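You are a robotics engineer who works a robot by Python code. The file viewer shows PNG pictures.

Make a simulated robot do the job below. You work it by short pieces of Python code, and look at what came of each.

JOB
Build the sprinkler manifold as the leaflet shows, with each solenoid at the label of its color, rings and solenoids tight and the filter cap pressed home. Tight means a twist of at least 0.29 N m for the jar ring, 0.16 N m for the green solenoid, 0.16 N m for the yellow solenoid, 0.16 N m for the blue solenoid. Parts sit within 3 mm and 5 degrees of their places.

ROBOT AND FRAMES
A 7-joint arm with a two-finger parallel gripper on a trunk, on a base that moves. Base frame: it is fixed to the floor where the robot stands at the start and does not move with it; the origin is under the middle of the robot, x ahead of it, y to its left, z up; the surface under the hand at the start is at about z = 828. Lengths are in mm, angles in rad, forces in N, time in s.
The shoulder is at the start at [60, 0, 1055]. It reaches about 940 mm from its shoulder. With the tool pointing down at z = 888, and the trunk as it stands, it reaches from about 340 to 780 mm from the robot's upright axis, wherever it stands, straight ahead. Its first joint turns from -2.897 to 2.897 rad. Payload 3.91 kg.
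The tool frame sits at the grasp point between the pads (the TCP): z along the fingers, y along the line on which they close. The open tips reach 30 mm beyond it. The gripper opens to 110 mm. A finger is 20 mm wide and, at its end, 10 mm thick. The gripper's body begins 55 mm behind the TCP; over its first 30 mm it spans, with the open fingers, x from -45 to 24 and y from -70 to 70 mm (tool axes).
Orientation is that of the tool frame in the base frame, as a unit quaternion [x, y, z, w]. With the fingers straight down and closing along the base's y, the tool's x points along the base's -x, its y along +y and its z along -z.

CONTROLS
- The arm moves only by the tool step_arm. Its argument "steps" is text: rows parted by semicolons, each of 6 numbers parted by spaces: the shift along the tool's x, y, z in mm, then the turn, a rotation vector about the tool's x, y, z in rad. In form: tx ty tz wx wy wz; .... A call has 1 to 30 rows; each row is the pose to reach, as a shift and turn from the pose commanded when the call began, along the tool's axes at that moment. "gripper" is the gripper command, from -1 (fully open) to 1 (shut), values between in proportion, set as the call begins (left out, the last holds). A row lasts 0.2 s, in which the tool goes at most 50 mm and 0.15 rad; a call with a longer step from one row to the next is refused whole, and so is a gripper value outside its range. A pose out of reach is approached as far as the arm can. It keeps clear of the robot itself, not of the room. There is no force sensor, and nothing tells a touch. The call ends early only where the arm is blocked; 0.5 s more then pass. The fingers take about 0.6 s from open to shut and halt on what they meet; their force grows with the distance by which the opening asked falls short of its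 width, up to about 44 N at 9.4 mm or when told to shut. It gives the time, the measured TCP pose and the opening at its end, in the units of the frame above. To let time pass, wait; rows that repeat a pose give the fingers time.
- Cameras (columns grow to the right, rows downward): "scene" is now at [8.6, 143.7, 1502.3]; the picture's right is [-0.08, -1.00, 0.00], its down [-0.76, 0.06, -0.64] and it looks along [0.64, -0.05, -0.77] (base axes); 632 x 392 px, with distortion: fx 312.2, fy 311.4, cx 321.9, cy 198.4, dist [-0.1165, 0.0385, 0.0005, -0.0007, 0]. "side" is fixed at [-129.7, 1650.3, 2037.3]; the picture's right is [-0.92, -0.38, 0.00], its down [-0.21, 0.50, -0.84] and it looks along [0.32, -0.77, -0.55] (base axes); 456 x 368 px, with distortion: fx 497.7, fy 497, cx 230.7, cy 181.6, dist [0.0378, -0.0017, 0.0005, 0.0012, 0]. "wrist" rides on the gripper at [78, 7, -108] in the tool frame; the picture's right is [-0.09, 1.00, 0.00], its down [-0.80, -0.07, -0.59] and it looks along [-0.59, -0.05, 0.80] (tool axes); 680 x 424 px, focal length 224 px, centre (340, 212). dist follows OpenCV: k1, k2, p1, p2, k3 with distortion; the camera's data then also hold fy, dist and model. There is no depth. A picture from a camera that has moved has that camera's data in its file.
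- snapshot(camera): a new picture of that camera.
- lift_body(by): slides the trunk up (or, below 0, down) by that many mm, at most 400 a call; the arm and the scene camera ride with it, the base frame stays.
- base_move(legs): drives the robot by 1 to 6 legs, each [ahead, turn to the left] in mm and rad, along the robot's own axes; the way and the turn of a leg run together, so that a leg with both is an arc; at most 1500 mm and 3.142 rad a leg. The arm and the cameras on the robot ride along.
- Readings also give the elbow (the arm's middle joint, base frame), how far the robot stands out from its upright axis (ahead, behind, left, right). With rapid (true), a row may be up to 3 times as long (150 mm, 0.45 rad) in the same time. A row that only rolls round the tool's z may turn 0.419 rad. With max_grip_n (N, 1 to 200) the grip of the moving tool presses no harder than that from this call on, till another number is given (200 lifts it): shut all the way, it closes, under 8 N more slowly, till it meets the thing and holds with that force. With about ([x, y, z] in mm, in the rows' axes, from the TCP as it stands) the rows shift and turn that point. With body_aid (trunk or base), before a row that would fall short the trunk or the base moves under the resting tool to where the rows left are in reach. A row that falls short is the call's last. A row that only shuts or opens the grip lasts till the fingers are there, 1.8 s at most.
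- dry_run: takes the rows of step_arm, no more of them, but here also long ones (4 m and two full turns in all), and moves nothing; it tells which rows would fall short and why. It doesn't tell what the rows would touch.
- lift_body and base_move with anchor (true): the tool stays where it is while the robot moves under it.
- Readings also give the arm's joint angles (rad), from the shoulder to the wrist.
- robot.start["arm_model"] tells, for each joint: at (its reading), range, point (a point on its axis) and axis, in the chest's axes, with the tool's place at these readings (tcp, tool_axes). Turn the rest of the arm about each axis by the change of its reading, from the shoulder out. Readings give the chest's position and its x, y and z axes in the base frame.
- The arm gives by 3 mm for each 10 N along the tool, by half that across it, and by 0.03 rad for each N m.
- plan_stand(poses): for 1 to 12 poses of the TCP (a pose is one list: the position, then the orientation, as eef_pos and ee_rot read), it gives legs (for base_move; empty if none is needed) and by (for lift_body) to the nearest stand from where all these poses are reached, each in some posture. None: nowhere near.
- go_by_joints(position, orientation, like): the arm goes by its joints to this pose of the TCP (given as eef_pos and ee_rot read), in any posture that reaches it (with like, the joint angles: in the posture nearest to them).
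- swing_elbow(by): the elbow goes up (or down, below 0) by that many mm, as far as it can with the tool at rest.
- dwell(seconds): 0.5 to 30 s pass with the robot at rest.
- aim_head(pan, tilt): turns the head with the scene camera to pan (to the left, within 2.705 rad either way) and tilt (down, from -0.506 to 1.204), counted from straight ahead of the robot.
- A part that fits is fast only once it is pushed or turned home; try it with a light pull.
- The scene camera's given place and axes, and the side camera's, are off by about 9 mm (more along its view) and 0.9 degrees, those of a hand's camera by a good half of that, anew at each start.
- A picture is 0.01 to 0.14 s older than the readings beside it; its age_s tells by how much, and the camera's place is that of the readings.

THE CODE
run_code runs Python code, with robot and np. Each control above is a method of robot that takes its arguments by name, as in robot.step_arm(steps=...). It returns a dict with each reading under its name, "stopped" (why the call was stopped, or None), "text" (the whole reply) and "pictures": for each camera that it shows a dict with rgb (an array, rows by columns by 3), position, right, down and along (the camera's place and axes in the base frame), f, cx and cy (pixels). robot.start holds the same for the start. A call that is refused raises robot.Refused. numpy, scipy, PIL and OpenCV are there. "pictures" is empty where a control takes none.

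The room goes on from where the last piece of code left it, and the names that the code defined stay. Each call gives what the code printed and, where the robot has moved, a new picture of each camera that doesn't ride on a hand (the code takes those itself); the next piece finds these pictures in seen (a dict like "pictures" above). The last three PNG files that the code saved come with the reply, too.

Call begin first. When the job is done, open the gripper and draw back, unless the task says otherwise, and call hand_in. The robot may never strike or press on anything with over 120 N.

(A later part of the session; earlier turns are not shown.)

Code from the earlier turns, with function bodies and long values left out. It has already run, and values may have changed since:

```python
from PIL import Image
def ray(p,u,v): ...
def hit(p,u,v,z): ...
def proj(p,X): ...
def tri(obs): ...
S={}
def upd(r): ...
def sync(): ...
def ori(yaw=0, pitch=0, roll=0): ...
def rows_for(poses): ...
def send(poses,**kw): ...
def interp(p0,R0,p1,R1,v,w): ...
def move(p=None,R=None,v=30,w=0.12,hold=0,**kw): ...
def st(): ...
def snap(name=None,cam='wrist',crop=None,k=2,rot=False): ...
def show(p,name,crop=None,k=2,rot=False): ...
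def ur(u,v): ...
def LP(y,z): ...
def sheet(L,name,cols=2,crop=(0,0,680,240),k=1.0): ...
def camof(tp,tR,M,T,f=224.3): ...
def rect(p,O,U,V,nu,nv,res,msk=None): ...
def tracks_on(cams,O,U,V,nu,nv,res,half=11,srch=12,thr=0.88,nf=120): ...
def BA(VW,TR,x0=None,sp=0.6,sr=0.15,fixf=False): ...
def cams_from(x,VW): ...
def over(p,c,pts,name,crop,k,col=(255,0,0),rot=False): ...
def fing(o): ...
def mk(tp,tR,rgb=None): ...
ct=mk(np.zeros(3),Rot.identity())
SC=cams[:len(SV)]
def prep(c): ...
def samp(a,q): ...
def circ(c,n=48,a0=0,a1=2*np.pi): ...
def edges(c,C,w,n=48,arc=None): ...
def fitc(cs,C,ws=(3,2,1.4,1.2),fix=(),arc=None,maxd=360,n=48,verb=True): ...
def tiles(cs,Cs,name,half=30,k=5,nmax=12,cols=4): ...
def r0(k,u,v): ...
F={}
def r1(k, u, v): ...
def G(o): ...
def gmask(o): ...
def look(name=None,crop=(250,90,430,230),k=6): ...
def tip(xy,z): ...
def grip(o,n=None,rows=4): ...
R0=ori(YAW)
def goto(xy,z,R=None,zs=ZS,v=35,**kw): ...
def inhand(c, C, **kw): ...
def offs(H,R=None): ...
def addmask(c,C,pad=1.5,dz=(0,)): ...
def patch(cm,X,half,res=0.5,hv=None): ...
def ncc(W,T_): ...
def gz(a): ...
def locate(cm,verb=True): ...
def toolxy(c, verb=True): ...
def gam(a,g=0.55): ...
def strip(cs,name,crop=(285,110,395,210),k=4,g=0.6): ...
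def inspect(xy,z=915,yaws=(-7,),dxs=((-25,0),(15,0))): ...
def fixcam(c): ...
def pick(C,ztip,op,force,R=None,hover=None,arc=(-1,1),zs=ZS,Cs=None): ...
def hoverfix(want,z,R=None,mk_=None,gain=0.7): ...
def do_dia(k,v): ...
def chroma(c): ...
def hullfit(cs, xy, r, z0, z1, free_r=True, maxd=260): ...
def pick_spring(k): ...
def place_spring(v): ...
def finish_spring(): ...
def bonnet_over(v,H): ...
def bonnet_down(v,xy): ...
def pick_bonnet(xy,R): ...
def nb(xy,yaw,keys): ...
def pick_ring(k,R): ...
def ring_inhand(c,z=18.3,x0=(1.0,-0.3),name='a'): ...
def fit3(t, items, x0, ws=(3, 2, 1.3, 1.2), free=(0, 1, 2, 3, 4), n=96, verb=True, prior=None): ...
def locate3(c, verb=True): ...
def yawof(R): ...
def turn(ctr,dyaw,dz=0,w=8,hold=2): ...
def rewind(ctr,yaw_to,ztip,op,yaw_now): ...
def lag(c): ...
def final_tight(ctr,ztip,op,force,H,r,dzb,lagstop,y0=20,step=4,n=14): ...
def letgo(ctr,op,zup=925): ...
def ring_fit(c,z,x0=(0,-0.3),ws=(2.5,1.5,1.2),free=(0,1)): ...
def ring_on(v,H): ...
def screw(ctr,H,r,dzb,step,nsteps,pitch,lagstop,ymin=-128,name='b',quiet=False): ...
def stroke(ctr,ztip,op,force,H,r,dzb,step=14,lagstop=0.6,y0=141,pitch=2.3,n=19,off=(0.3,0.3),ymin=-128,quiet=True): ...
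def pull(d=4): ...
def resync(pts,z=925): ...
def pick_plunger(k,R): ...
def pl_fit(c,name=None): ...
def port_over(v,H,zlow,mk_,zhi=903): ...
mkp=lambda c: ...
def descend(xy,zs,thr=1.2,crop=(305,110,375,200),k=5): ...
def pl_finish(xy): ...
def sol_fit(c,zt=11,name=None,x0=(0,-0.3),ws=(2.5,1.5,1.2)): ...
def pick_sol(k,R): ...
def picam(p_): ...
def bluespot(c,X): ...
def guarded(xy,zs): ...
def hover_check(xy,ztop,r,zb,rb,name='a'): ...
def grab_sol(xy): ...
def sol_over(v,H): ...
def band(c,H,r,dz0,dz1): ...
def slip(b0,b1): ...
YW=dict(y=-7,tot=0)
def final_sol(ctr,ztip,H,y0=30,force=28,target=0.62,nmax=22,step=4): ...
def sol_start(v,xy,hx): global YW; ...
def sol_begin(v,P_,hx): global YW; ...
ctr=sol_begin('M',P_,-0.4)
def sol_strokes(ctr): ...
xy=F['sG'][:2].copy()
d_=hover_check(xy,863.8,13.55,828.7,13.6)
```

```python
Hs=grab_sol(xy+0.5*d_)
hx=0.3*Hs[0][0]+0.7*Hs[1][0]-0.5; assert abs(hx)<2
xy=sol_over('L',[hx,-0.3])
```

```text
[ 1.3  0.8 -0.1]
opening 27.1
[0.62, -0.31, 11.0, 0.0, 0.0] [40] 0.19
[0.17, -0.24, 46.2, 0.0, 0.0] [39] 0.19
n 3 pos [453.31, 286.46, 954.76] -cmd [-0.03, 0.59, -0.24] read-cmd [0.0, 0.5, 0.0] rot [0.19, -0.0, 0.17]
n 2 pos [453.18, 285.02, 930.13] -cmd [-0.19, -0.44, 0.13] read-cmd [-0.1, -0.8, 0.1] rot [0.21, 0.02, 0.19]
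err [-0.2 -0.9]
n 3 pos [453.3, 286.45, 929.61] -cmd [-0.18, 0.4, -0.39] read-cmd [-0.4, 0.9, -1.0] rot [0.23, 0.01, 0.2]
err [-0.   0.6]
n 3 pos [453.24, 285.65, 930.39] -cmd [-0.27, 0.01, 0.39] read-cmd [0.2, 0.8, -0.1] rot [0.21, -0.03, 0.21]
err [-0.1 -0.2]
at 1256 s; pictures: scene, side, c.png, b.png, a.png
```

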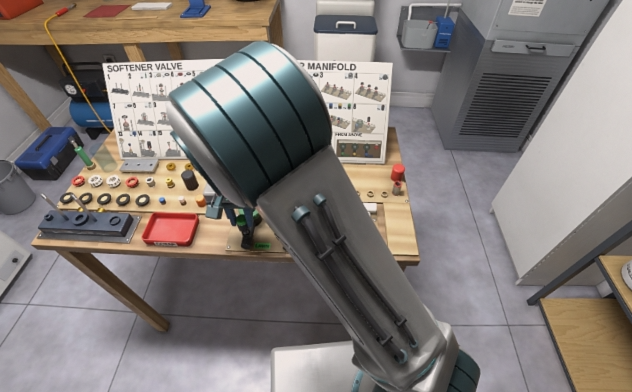

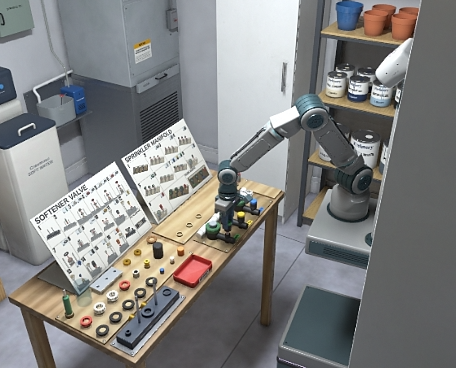

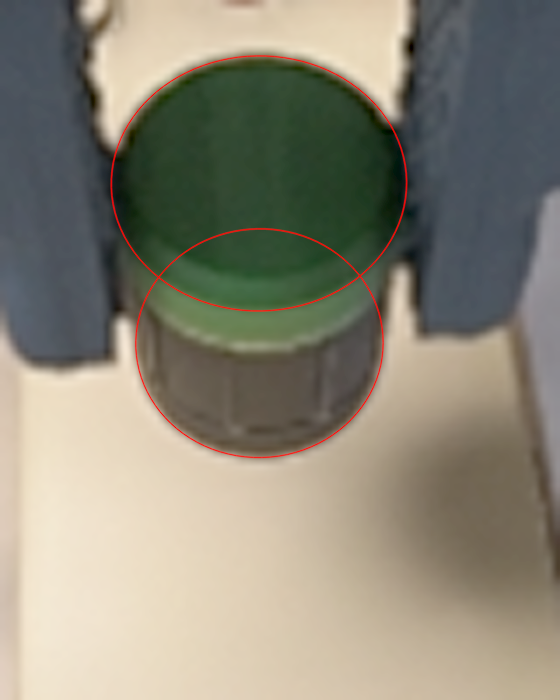

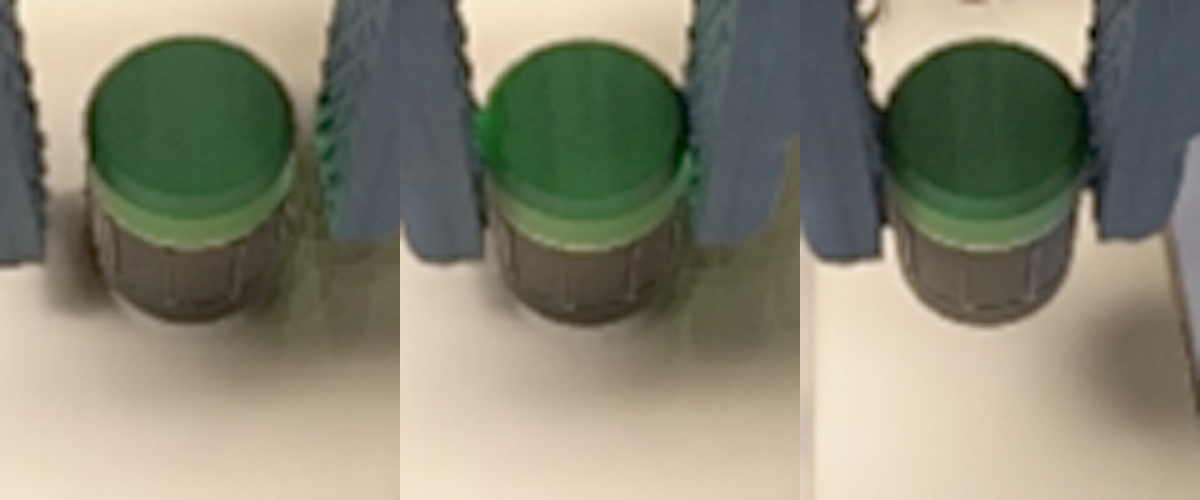

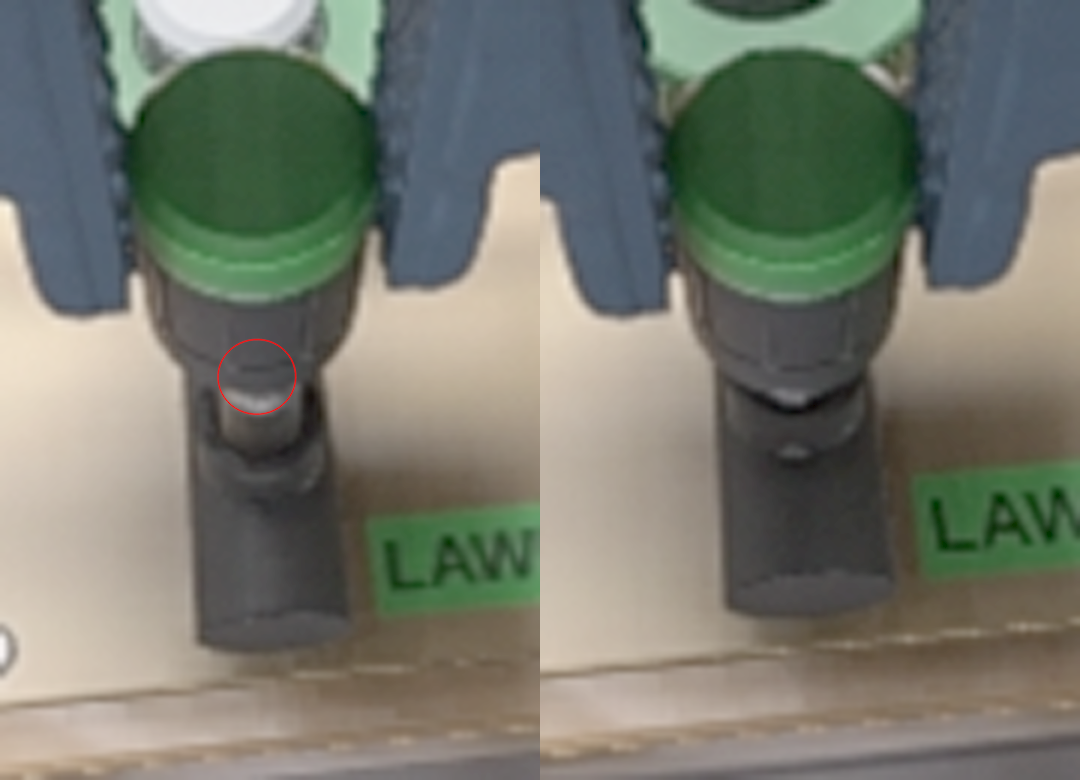

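```python
P_=descend(xy,(895,890,885,882,880,878.5,876.5,875,873.5),thr=1.3,crop=(295,95,385,215),k=3.7)
if 906<P_[2]<908.3:
    ctr=sol_begin('L',P_,0.2); print(ctr)
```

```text
n 3 pos [452.63, 285.32, 924.72] -cmd [-0.93, -0.44, -0.28] read-cmd [-0.9, -0.0, -0.5] rot [0.19, -0.02, 0.2]
n 3 pos [453.15, 285.97, 919.86] -cmd [-0.42, 0.22, -0.14] read-cmd [-0.4, 0.3, 0.1] rot [0.2, 0.02, 0.16]
n 3 pos [453.08, 286.11, 915.33] -cmd [-0.48, 0.36, 0.33] read-cmd [-0.1, -0.9, 0.8] rot [0.19, -0.03, 0.21]
n 3 pos [453.07, 285.35, 911.14] -cmd [-0.5, -0.41, -0.86] read-cmd [-0.7, 0.6, -1.3] rot [0.19, 0.02, 0.21]
n 3 pos [453.15, 285.67, 909.93] -cmd [-0.41, -0.08, -0.07] read-cmd [-0.3, -0.3, 0.1] rot [0.21, -0.03, 0.2]
n 3 pos [453.32, 285.92, 908.52] -cmd [-0.24, 0.17, 0.02] read-cmd [-0.3, -0.0, 0.5] rot [0.17, -0.01, 0.16]
n 3 pos [453.11, 285.67, 907.36] -cmd [-0.46, -0.09, 0.86] read-cmd [-0.8, 0.5, 1.3] rot [0.25, -0.04, 0.22]
n 2 pos [453.04, 285.66, 907.59] -cmd [-0.53, -0.09, 2.59] read-cmd [-0.8, 0.5, 2.8] rot [0.25, -0.04, 0.22]
contact at tip z 877.5863293383895
yaw -21 tot 14 open 27.1 lag 0.17 dxyz [-0.6, 0.4, 2.8] z 908.2 slip 0.0 (0.96)
yaw -119 tot 112 open 27.5 lag 0.03 dxyz [0.1, 0.1, 2.1] z 906.9 slip -0.5 (0.87)
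pull: rise 0.0
[453.7 285.6]
at 1275 s; pictures: scene, side, a.png, b.png
```

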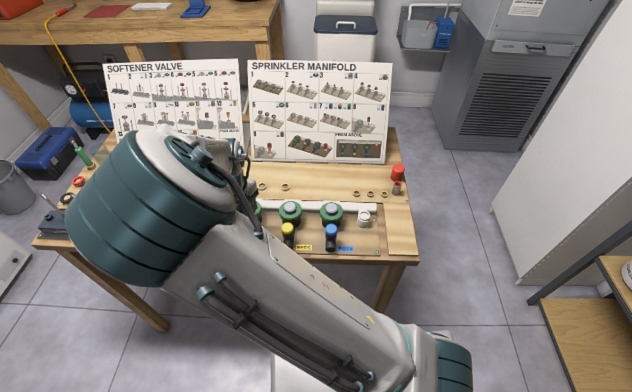

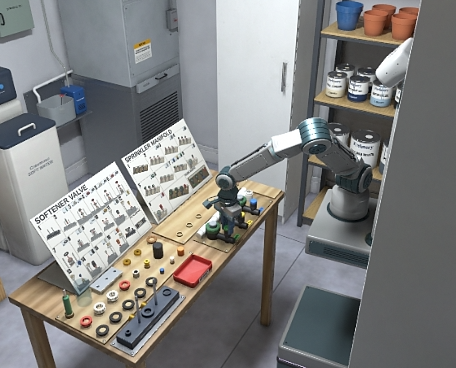

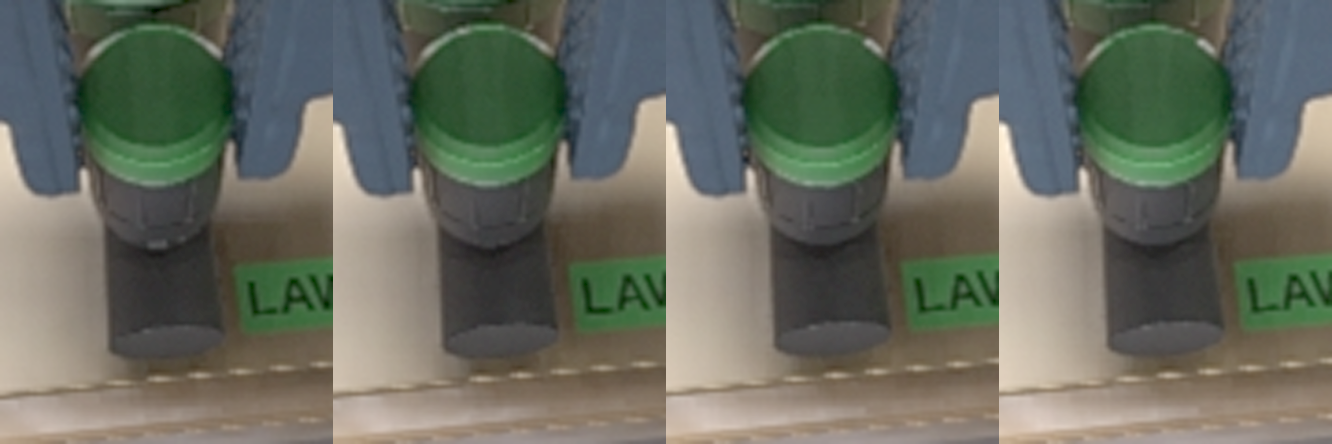

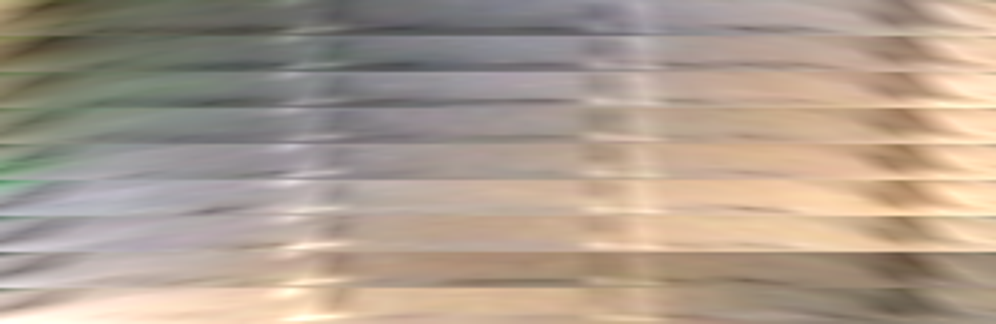

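```python
sol_strokes(ctr)
```

```text
free lag -0.07 [-1.9  0.3 -0.6] grip 27.1
yaw 127 tot 126 open 27.1 lag 0.12 dxyz [-1.7, 0.9, 0.6] z 906.8 slip 0.0 (0.96)
yaw -125 tot 378 open 27.1 lag 0.15 dxyz [-0.3, -1.0, 0.0] z 905.0 slip 0.0 (0.91)
free lag 0.16 [-1.2 -0.3 -1. ] grip 27.0
yaw 127 tot 392 open 27.0 lag 0.37 dxyz [-1.0, -0.2, -0.2] z 905.0 slip -0.5 (0.94)
yaw -125 tot 644 open 27.0 lag 0.02 dxyz [-0.5, -0.6, -0.9] z 903.1 slip 0.5 (0.97)
free lag 0.11 [-1.3 -0.  -1.4] grip 27.4
yaw 127 tot 658 open 27.4 lag 0.11 dxyz [-1.7, 0.3, -0.9] z 903.3 slip -0.5 (0.95)
yaw -125 tot 910 open 27.4 lag 0.16 dxyz [-0.7, -1.2, -1.1] z 901.9 slip 0.0 (0.96)
free lag 0.00 [-1.4  0.3 -1.9] grip 27.4
yaw 127 tot 924 open 27.4 lag 0.18 dxyz [-1.4, 1.1, -1.3] z 902.4 slip 0.0 (0.94)
yaw -13 tot 1064 open 27.7 lag 0.27 dxyz [0.3, -0.1, -1.3] z 901.7 slip -1.0 (0.88)
yaw -27 tot 1078 open 27.4 lag 0.31 dxyz [-1.3, 0.9, -1.7] z 901.2 slip 15.0 (0.36)
yaw -41 tot 1092 open 27.2 lag 0.47 dxyz [-1.5, 1.2, -1.6] z 901.2 slip -11.5 (0.49)
yaw -55 tot 1106 open 27.3 lag 0.31 dxyz [-0.6, 0.9, -1.9] z 900.9 slip -16.0 (0.67)
at 1392 s; pictures: scene, side, b.png, a.png
```

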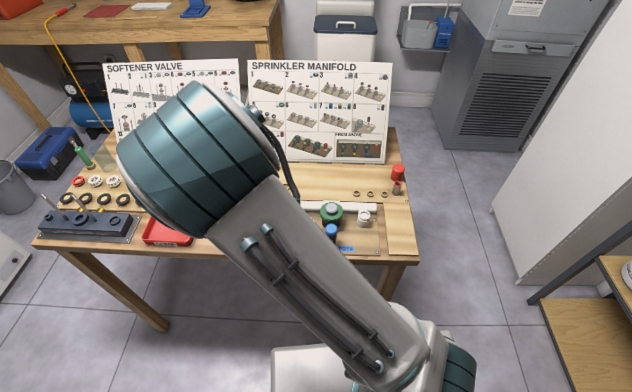

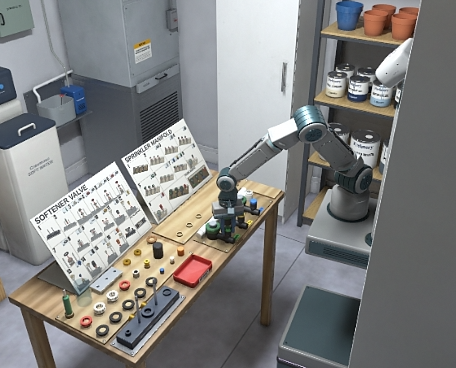

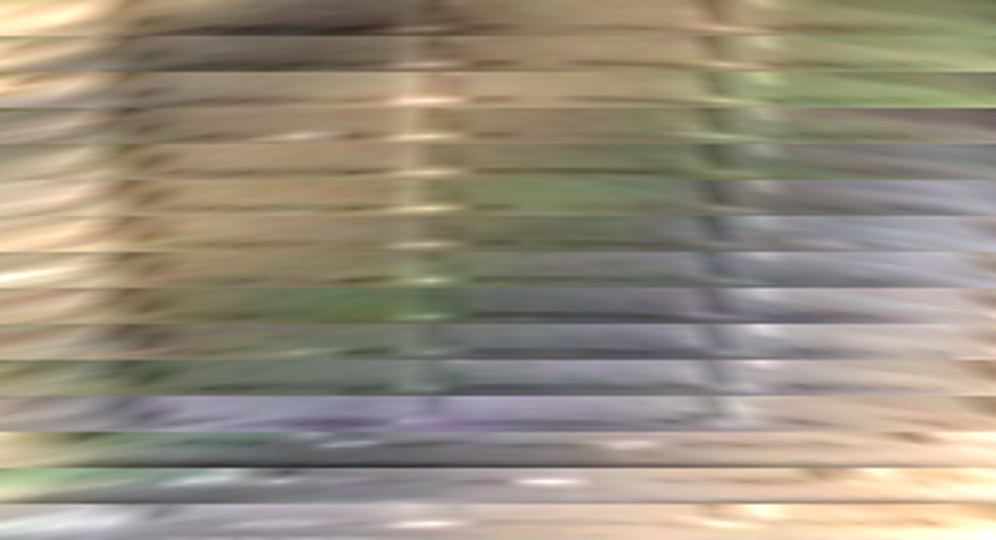

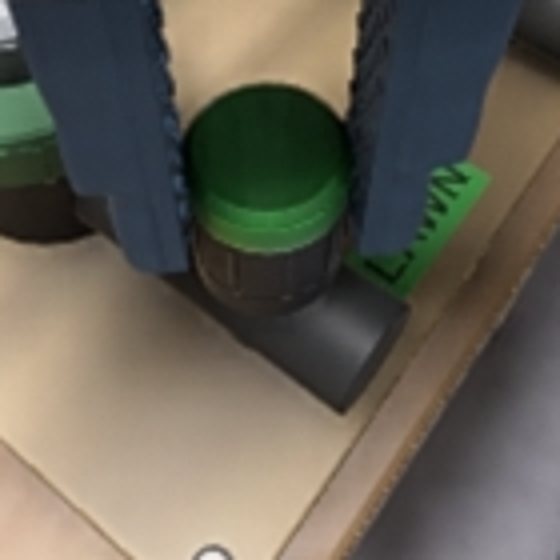

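```python
YW['tot']=1066; S['cp']=S['cp']+[-0.6,0.3,-1.6]
final_sol(ctr,873.5,[0,-0.3,13],force=35,target=0.62,nmax=12)
for _ in range(3): c_=screw(ctr,[0,-0.3,13],13.7,(15,29),4,1,0,2,name='c')
```

```text
free lag [0.19, 0.16] [ 0.8  0.3 -0.2]
grip 27.3
yaw 26 tot 1069 open 27.3 netlag 0.27 dxyz [0.4, 0.2, -0.6] slip -1.0 (0.96)
yaw 22 tot 1069 open 26.9 netlag 0.11 dxyz [0.0, 0.7, -1.5] slip -4.0 (0.88)
yaw 18 tot 1070 open 27.0 netlag 0.31 dxyz [0.0, 0.5, -0.7] slip -2.5 (0.81)
yaw 14 tot 1074 open 27.0 netlag 0.45 dxyz [-0.0, -0.5, -1.4] slip 0.0 (0.97)
yaw 10 tot 1077 open 27.0 netlag 0.69 dxyz [0.4, 0.8, -1.2] slip -1.5 (0.88)
yaw 6 tot 1077 open 27.0 netlag 1.00 dxyz [0.3, 0.5, -0.6] slip -4.0 (0.86)
yaw 2 tot 1081 open 26.9 lag 1.00 dxyz [-0.2, 1.0, -0.6] z 902.9 slip -4.5 (0.71)
yaw -2 tot 1085 open 27.0 lag 0.60 dxyz [-0.0, 0.8, -0.2] z 903.3 slip -5.0 (0.75)
yaw -6 tot 1089 open 27.0 lag 0.71 dxyz [0.7, 0.2, -0.3] z 903.2 slip -4.0 (0.75)
at 1406 s; pictures: scene, side, b.png, a.png, c.png
```

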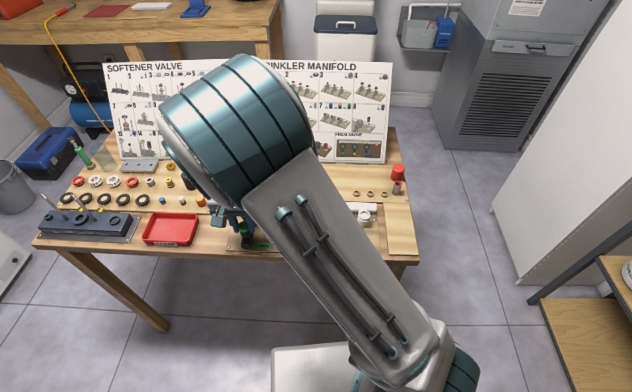

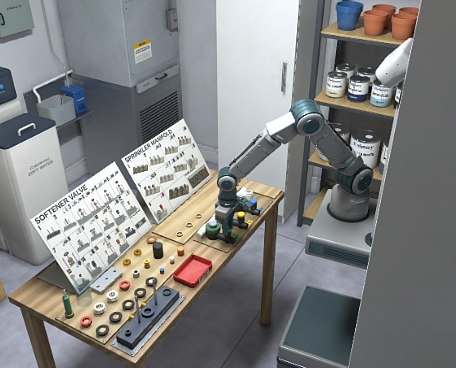

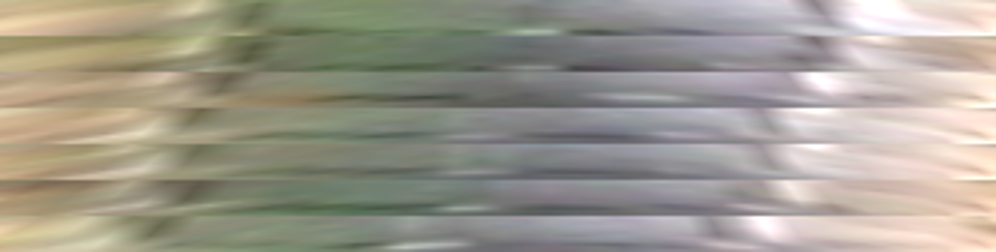

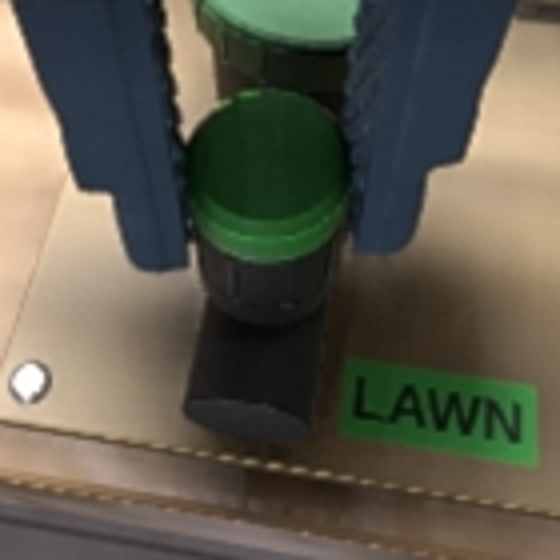

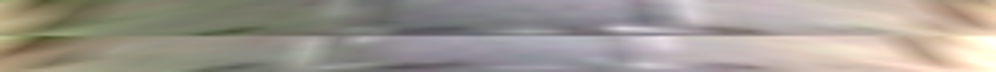

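```python
letgo(ctr,38)
d_,r_=resync([(450,270),(450,170),(440,120)]); S['cp']=S['cp']+d_
grip(110,rows=1)
cs=[];cf=[]
for xy,y in [((470,20),-7),((555,-24),-7),((490,-50),-7),((485,-15),40),((500,-30),-50)]:
    move(tip(xy,918),ori(y),hold=2); c_=look(); P_=locate3(c_); c_['position']=c_['position']+P_-c_['tp']; c_['tp']=P_; cs.append(c_)
for xy,y in [((590,-100),-7),((650,-135),-7),((630,-180),-7),((610,-130),50),((600,-130),-60)]:
    move(tip(xy,918),ori(y),hold=2); cf.append(look())
fb=fitc(cs,F['fb'],ws=(1.5,1.2)); fbh=fitc(cs,F['fbh'],ws=(1.5,1.2))
tiles(cs,[fb,fbh],'a',half=38,k=5,nmax=6,cols=3)
ft=fitc(cf,[577.1,-127,866,10.9],ws=(2,1.5,1.2)); fh=fitc(cf,[577.2,-126.8,867,7.8],ws=(1.5,1.2)); fbo=fitc(cf,[577.1,-127,828.5,10.9],ws=(1.5,1.2),arc=(0.1,1))
cp_=fitc(cf,F['cap'],arc=(-1,0.1),ws=(2,1.5,1.2)); cpb=fitc(cf,[*F['cap'][:2],828.7,17.7],arc=(0.1,1),ws=(2,1.5,1.2))
tiles(cf,[ft,fbo],'b',half=38,k=5,nmax=6,cols=3);tiles(cf,[cp_,cpb],'c',half=48,k=4,nmax=6,cols=3);
```

```text
n 3 pos [450.12, 269.83, 953.15] -cmd [0.12, -0.17, -1.85] read-cmd [-0.1, -1.3, -1.0] rot [-0.1, -0.07, 0.01]
n 4 pos [449.73, 169.64, 954.0] -cmd [-0.27, -0.36, -1.0] read-cmd [-0.6, -0.1, -0.8] rot [-0.0, 0.03, 0.12]
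n 4 pos [440.13, 120.32, 953.84] -cmd [0.13, 0.32, -1.16] read-cmd [0.6, 0.4, -1.3] rot [-0.03, -0.02, 0.13]
offset [-0.  -0.1 -1.3] [0.2 0.3 0.4] [-0.04, -0.02, 0.09]
n 4 pos [470.34, 20.26, 949.05] -cmd [0.34, 0.26, 1.05] read-cmd [-0.0, -0.7, 0.8] rot [-0.02, -0.03, 0.13]
n 1 pos [555.15, -23.17, 947.95] -cmd [0.15, 0.83, -0.05] read-cmd [0.2, 0.3, 0.0] rot [-0.09, 0.02, 0.18]
n 1 pos [489.88, -48.84, 948.19] -cmd [-0.12, 1.16, 0.19] read-cmd [-0.1, 0.6, 0.2] rot [-0.09, -0.04, 0.16]
n 3 pos [484.67, -13.97, 948.65] -cmd [-0.33, 1.03, 0.65] read-cmd [-0.7, 0.5, 0.6] rot [-0.15, -0.19, 0.26]
n 1 pos [501.55, -29.26, 948.59] -cmd [1.55, 0.74, 0.59] read-cmd [1.6, -0.3, 0.9] rot [-0.12, 0.21, 0.21]
[481.48, -14.9, 863.17, 14.55] views 5 n 151 med 0.21
[481.54, -15.06, 861.87, 11.69] views 5 n 187 med 0.22
[576.84, -127.5, 866.21, 11.19] views 5 n 199 med 0.3
[577.23, -127.19, 866.72, 7.94] views 5 n 195 med 0.26
[576.83, -127.05, 829.77, 10.97] views 5 n 96 med 0.34
[635.75, -144.29, 869.02, 17.66] views 5 n 126 med 0.21
[635.92, -144.49, 828.36, 17.96] views 5 n 109 med 0.21
at 1432 s; pictures: scene, side, a.png, b.png, c.png
```

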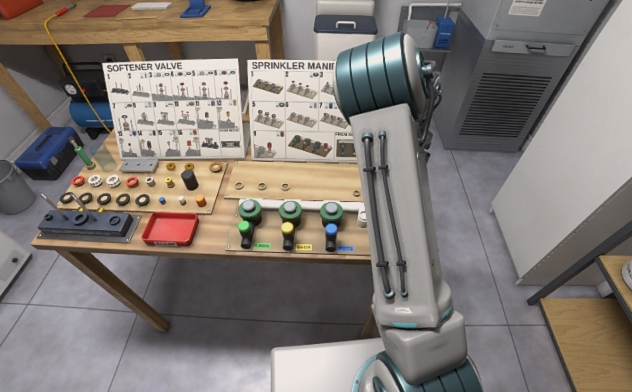

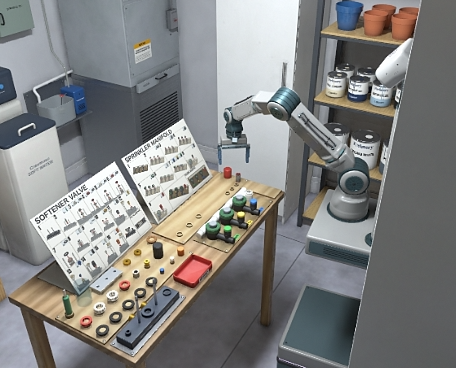

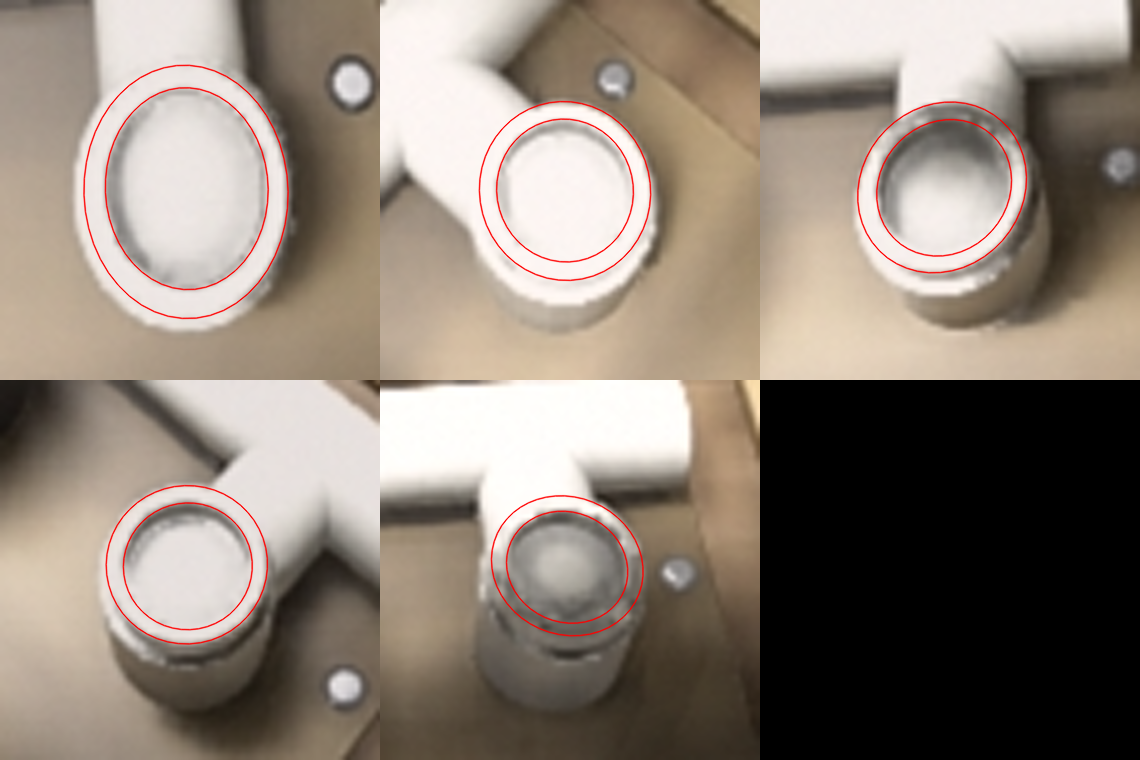

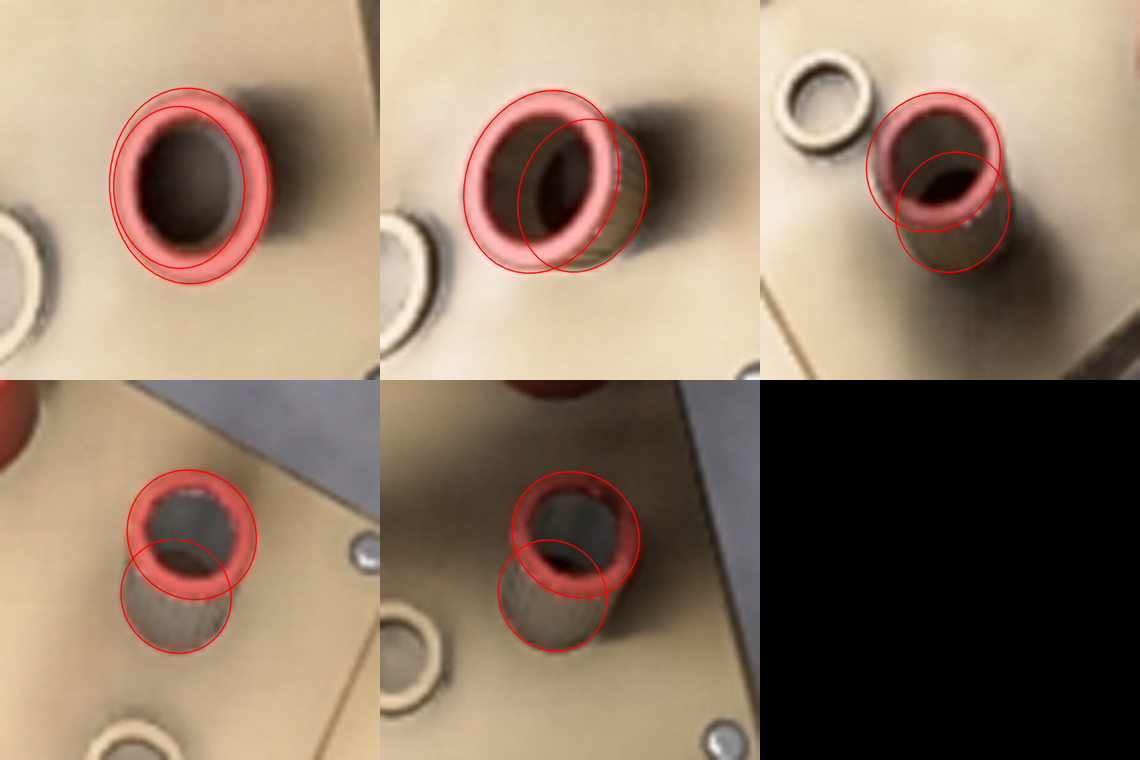

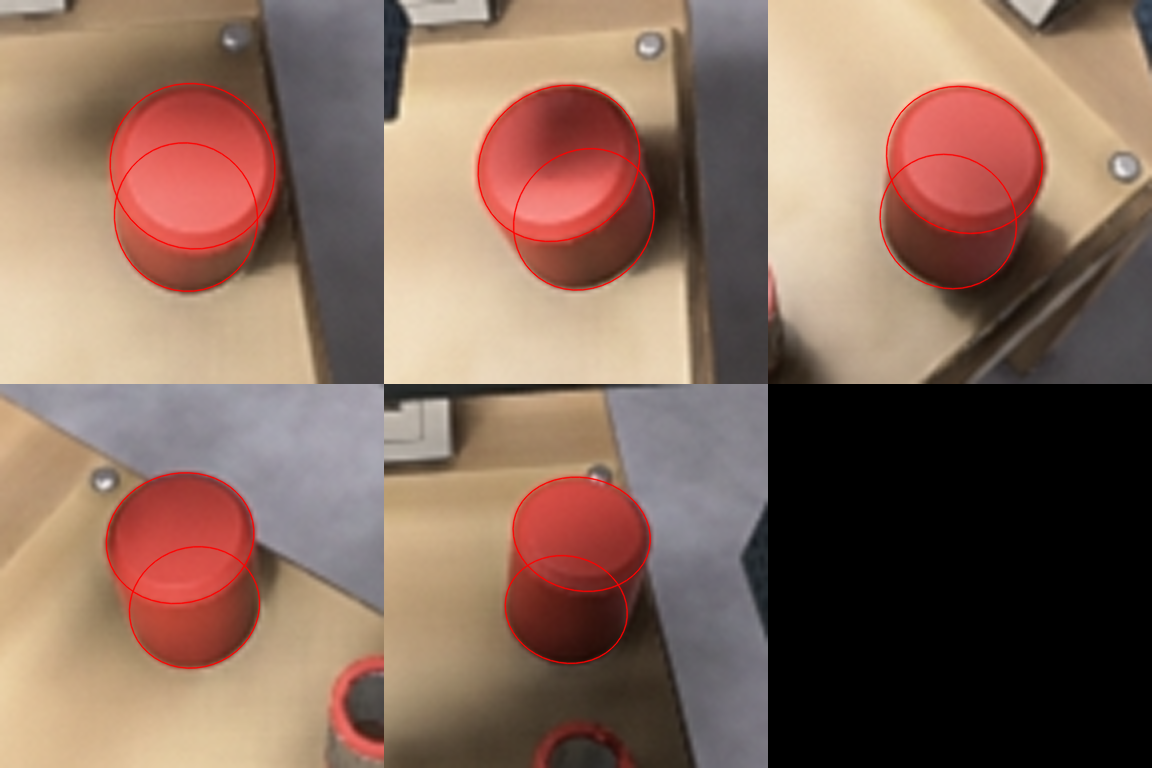

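```python
S['cp']=S['cp']+[0.1,0.5,0.4]
FB=np.array([481.47,-14.95])
xy=np.array([577.05,-127.1]); grip(32,rows=4); goto(xy,882,R0); d_=hover_check(xy,866.4,11.0,829.3,10.9)
assert np.linalg.norm(d_)<1.5
xy=xy+0.4*d_
c0=guarded(xy,(868,862,855,849)); print(c0['mp']-c0['cp'])
print('opening',grip(0,10,rows=6)); c1=look(); assert 19<S['open']<23
move(tip(xy,915),v=10,hold=1); c2=look()
t=dict(ct);t['rgb']=c2['rgb']
x1,L1=fit3(t,[(0,11.0,(-1,-0.2)),(0,7.9,(-1,1))],[0,-0.3,12.5,0,0],free=(0,1),ws=(2,1.3)); x2,L2=fit3(t,[(0,10.9,(0.3,1))],[0,-0.3,50.2,0,0],free=(0,1),ws=(2,1.3))
Image.fromarray(gam(over(c2,t,L1+L2,None,(300,115,380,215),7,rot=True),0.6)).save('c.png'); strip([c0,c1,c2],'b',crop=(300,115,380,215),k=5)
```

```text
[576.95, -127.4, 866.4, 11.0] views 1 n 48 med 0.2
[576.92, -127.4, 829.3, 10.9] views 1 n 43 med 0.15
corr [ 0.1 -0.5] [ 0.  -0.5] [-0.3  0.5 -0.6]
[ 0.6  0.3 -0.2]
opening 21.4
[0.62, -0.39, 12.5, 0.0, 0.0] [42, 95] 0.29
[0.51, -0.4, 50.2, 0.0, 0.0] [39] 0.21
at 1447 s; pictures: scene, side, a.png, c.png, b.png
```

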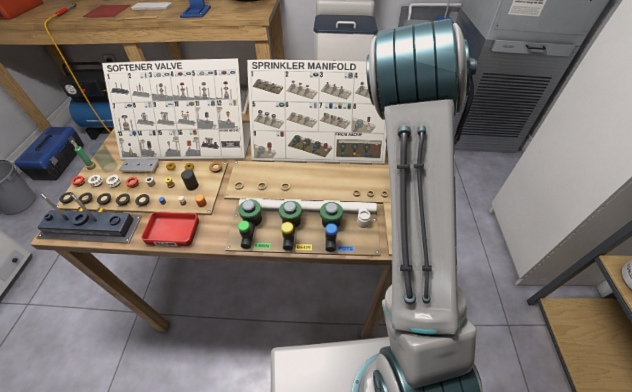

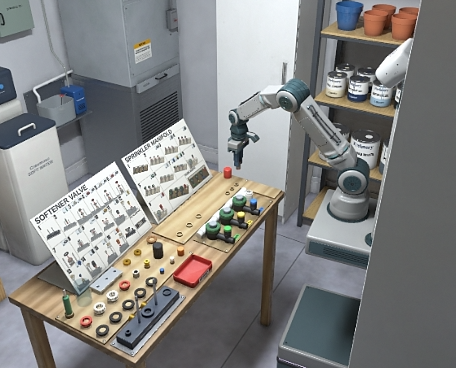

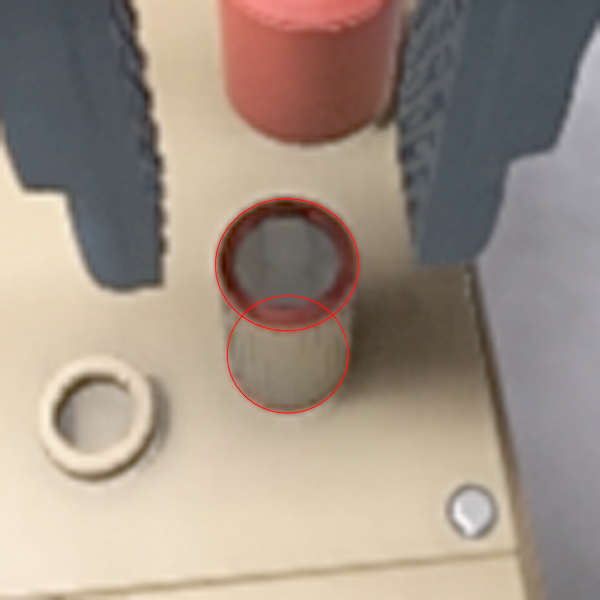

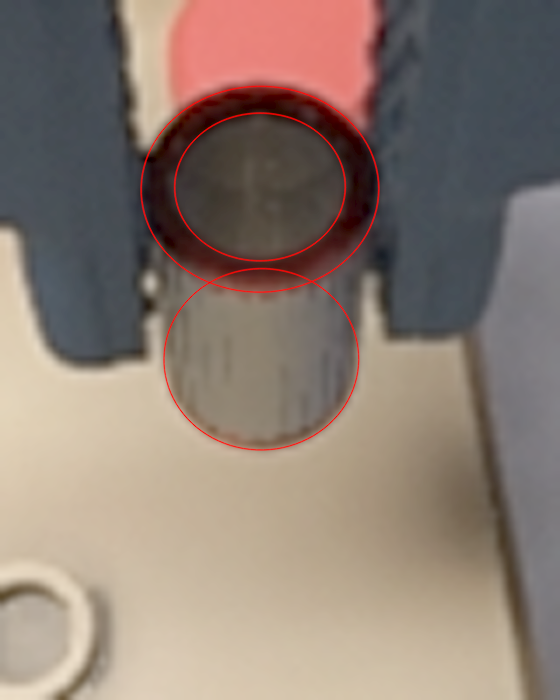

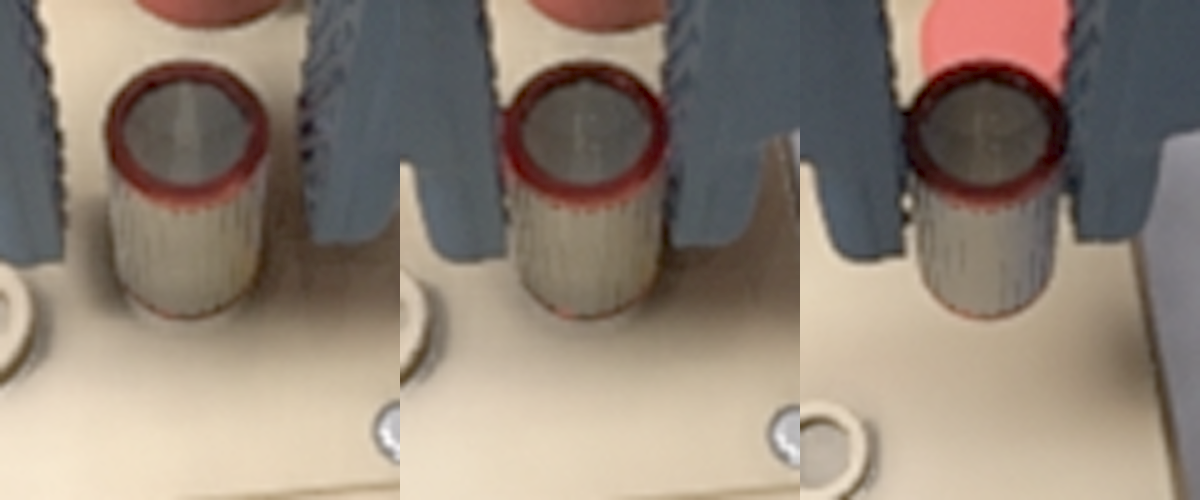

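```python
def bowl_over(H,zhi,zlow,mk_,rim=True):
    want=FB-offs(H,R0)
    goto(want,zhi,R0,zs=930); move(hold=1); c=look(); P_=locate3(c); c['position']=c['position']+P_-c['tp']; c['tp']=P_; mk_(c)
    b=np.array([*FB,862,11.65])
    if rim:
        b=fitc([c],b,fix=(2,3),ws=(1.5,1.2)); dp_=b[:2]-FB; print('bowl seen off by',dp_)
        if np.linalg.norm(dp_)<1.2: want=want+0.3*dp_
    xy=S['cp'][:2]-0.7*(P_[:2]-want)
    move(tip(xy,zlow),v=5,hold=2); c2=look(); P_=locate3(c2); e_=P_[:2]-want; print('err',e_)
    for _ in range(3):
        if np.linalg.norm(e_)<0.4:break
        xy=xy-0.55*e_; move(tip(xy,zlow),hold=2); c2=look(); P_=locate3(c2); e_=P_[:2]-want; print('err',e_)
    cr=(295,85,385,215)
    Image.fromarray(np.hstack([over(c,c,[circ(b),circ([*FB,863.2,14.55])],None,cr,6,rot=True),over(c2,c2,[circ([*FB,863.2,14.55])],None,cr,6,rot=True)])).save('a.png')
    return xy-0.4*e_
xy=bowl_over([0.45,-0.35],925,887.5,lambda c:addmask(c,[0.5,-0.3,51,10.9],dz=(0,-38)))
```

```text
n 3 pos [482.73, -14.75, 954.46] -cmd [0.77, -0.1, -0.54] read-cmd [0.6, -0.5, -1.1] rot [-0.01, -0.07, -0.08]
[481.97, -14.77, 862.0, 11.65] views 1 n 33 med 0.24
bowl seen off by [0.5 0.2]
n 1 pos [482.02, -14.21, 917.71] -cmd [0.49, 0.34, 0.21] read-cmd [0.0, 0.1, 0.3] rot [-0.02, -0.07, -0.09]
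err [-0.1  0.4]
at 1452 s; pictures: scene, side, a.png
```

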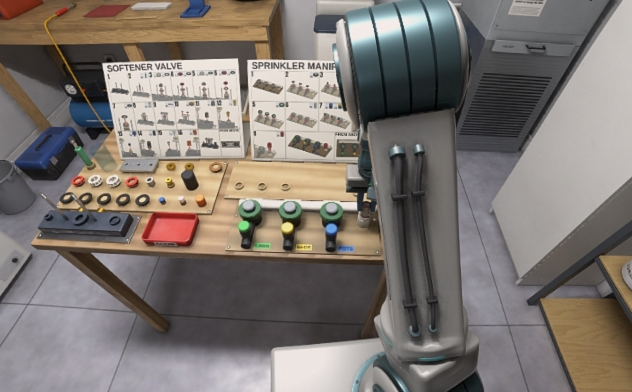

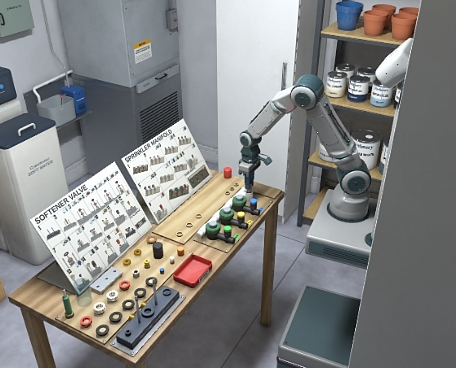

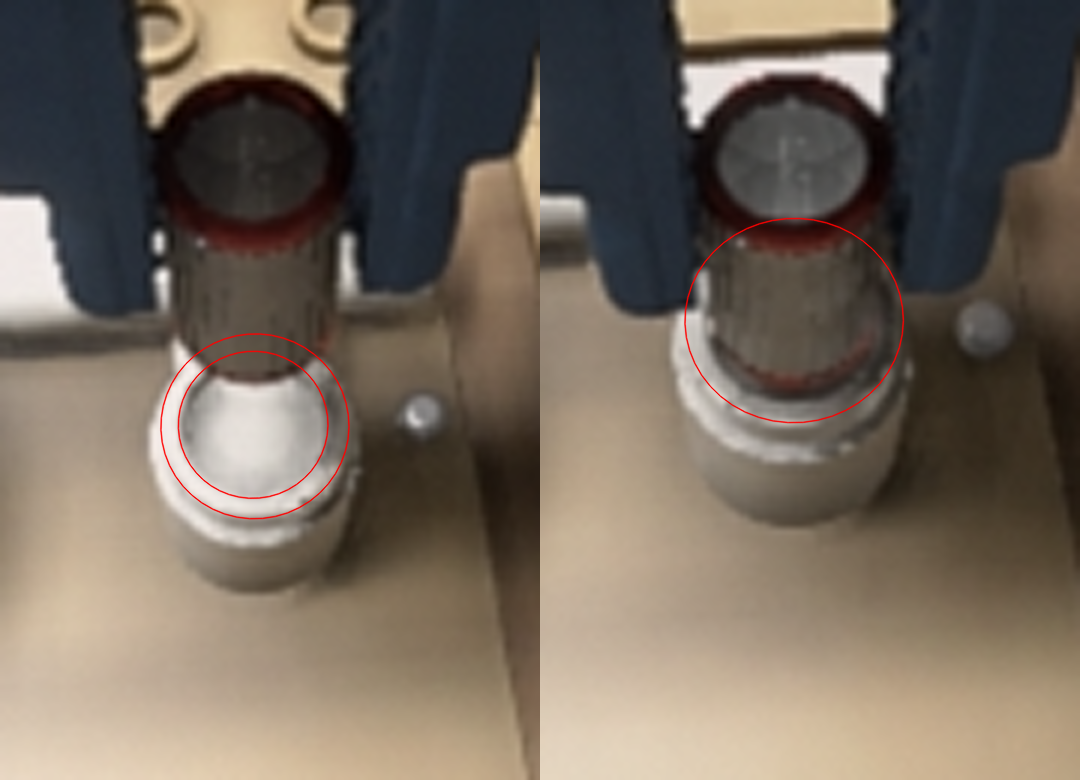

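```python
P_=descend(xy+[0,-0.15],(884.5,882.5,880.5,878,876,874.5,873,871.5,870),thr=1.4,crop=(295,95,385,215),k=3.7)
```

```text
n 1 pos [481.77, -15.14, 914.81] -cmd [0.21, -0.28, 0.31] read-cmd [0.2, -1.0, 0.4] rot [-0.03, -0.13, -0.09]
n 1 pos [482.04, -14.82, 913.26] -cmd [0.48, 0.03, 0.76] read-cmd [1.2, -1.0, 0.8] rot [-0.03, -0.17, -0.07]
n 1 pos [482.12, -14.53, 911.44] -cmd [0.56, 0.33, 0.94] read-cmd [0.6, -0.5, 1.1] rot [-0.01, -0.12, -0.08]
n 1 pos [481.52, -14.08, 908.62] -cmd [-0.04, 0.77, 0.62] read-cmd [0.2, 0.7, 0.6] rot [-0.04, -0.13, -0.09]
n 1 pos [481.83, -14.7, 906.84] -cmd [0.26, 0.16, 0.84] read-cmd [0.5, -0.2, 0.9] rot [0.01, -0.21, -0.1]
n 1 pos [481.9, -14.69, 906.82] -cmd [0.34, 0.17, 2.32] read-cmd [0.5, -0.2, 2.4] rot [0.01, -0.13, -0.1]
contact at tip z 876.820829999979
at 1458 s; pictures: scene, side, a.png
```

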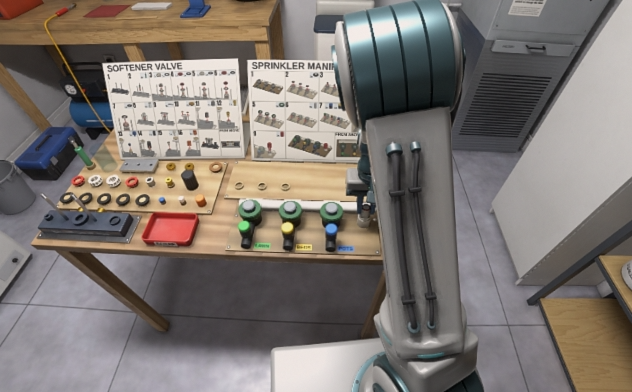

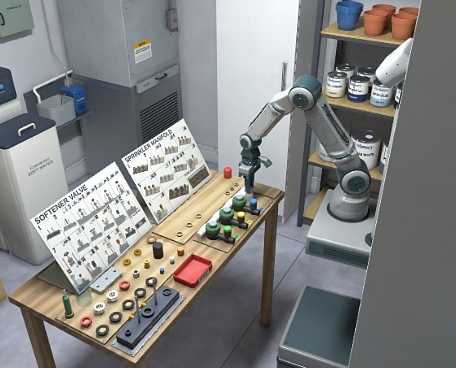

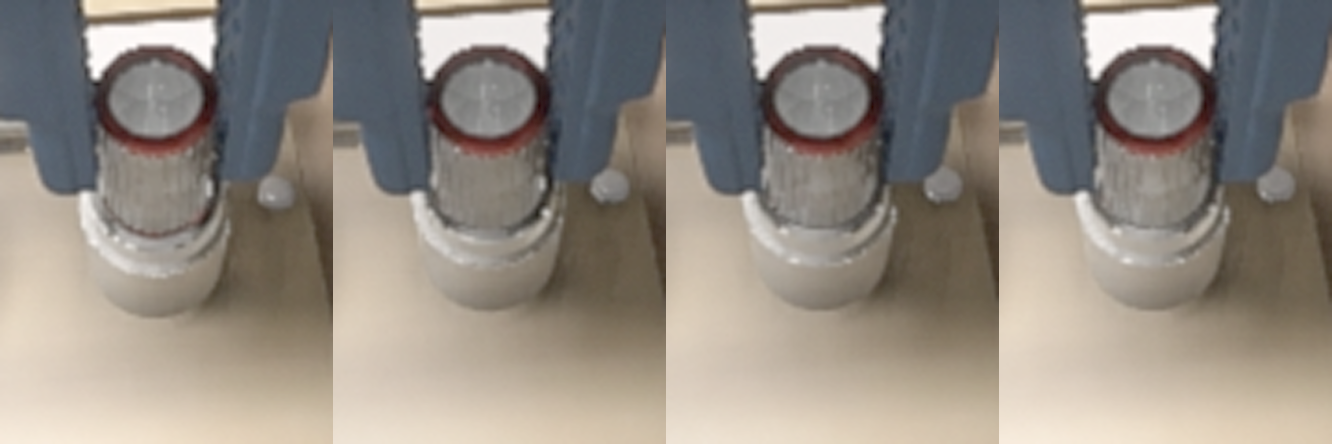

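```python
move(S['cp']+[0,0,1.5],v=2); grip(32,rows=3); move(tip(S['cp'],925),v=8); grip(110,rows=1)
cn=[]
for xy_,y in [((470,25),-7),((555,-24),-7),((480,-60),-7),((490,-15),45)]:
    move(tip(xy_,930),ori(y),hold=2); c_=look(); P_=locate3(c_,False); c_['position']=c_['position']+P_-c_['tp']; c_['tp']=P_; cn.append(c_)
K=fitc(cn,[*FB,894.3,7.9],ws=(2.5,1.5,1.2),fix=(3,)); print(K[:2]-FB)
tiles(cn,[K,[*FB,863.2,14.55]],'a',half=42,k=4,nmax=4);
tiles(SC,[[*FB,855.8,11.3]],'b',half=32,k=5,nmax=12);
```

```text
[480.61, -15.14, 896.56, 7.9] views 4 n 143 med 0.36
[-0.9 -0.2]
at 1467 s; pictures: scene, side, a.png, b.png
```

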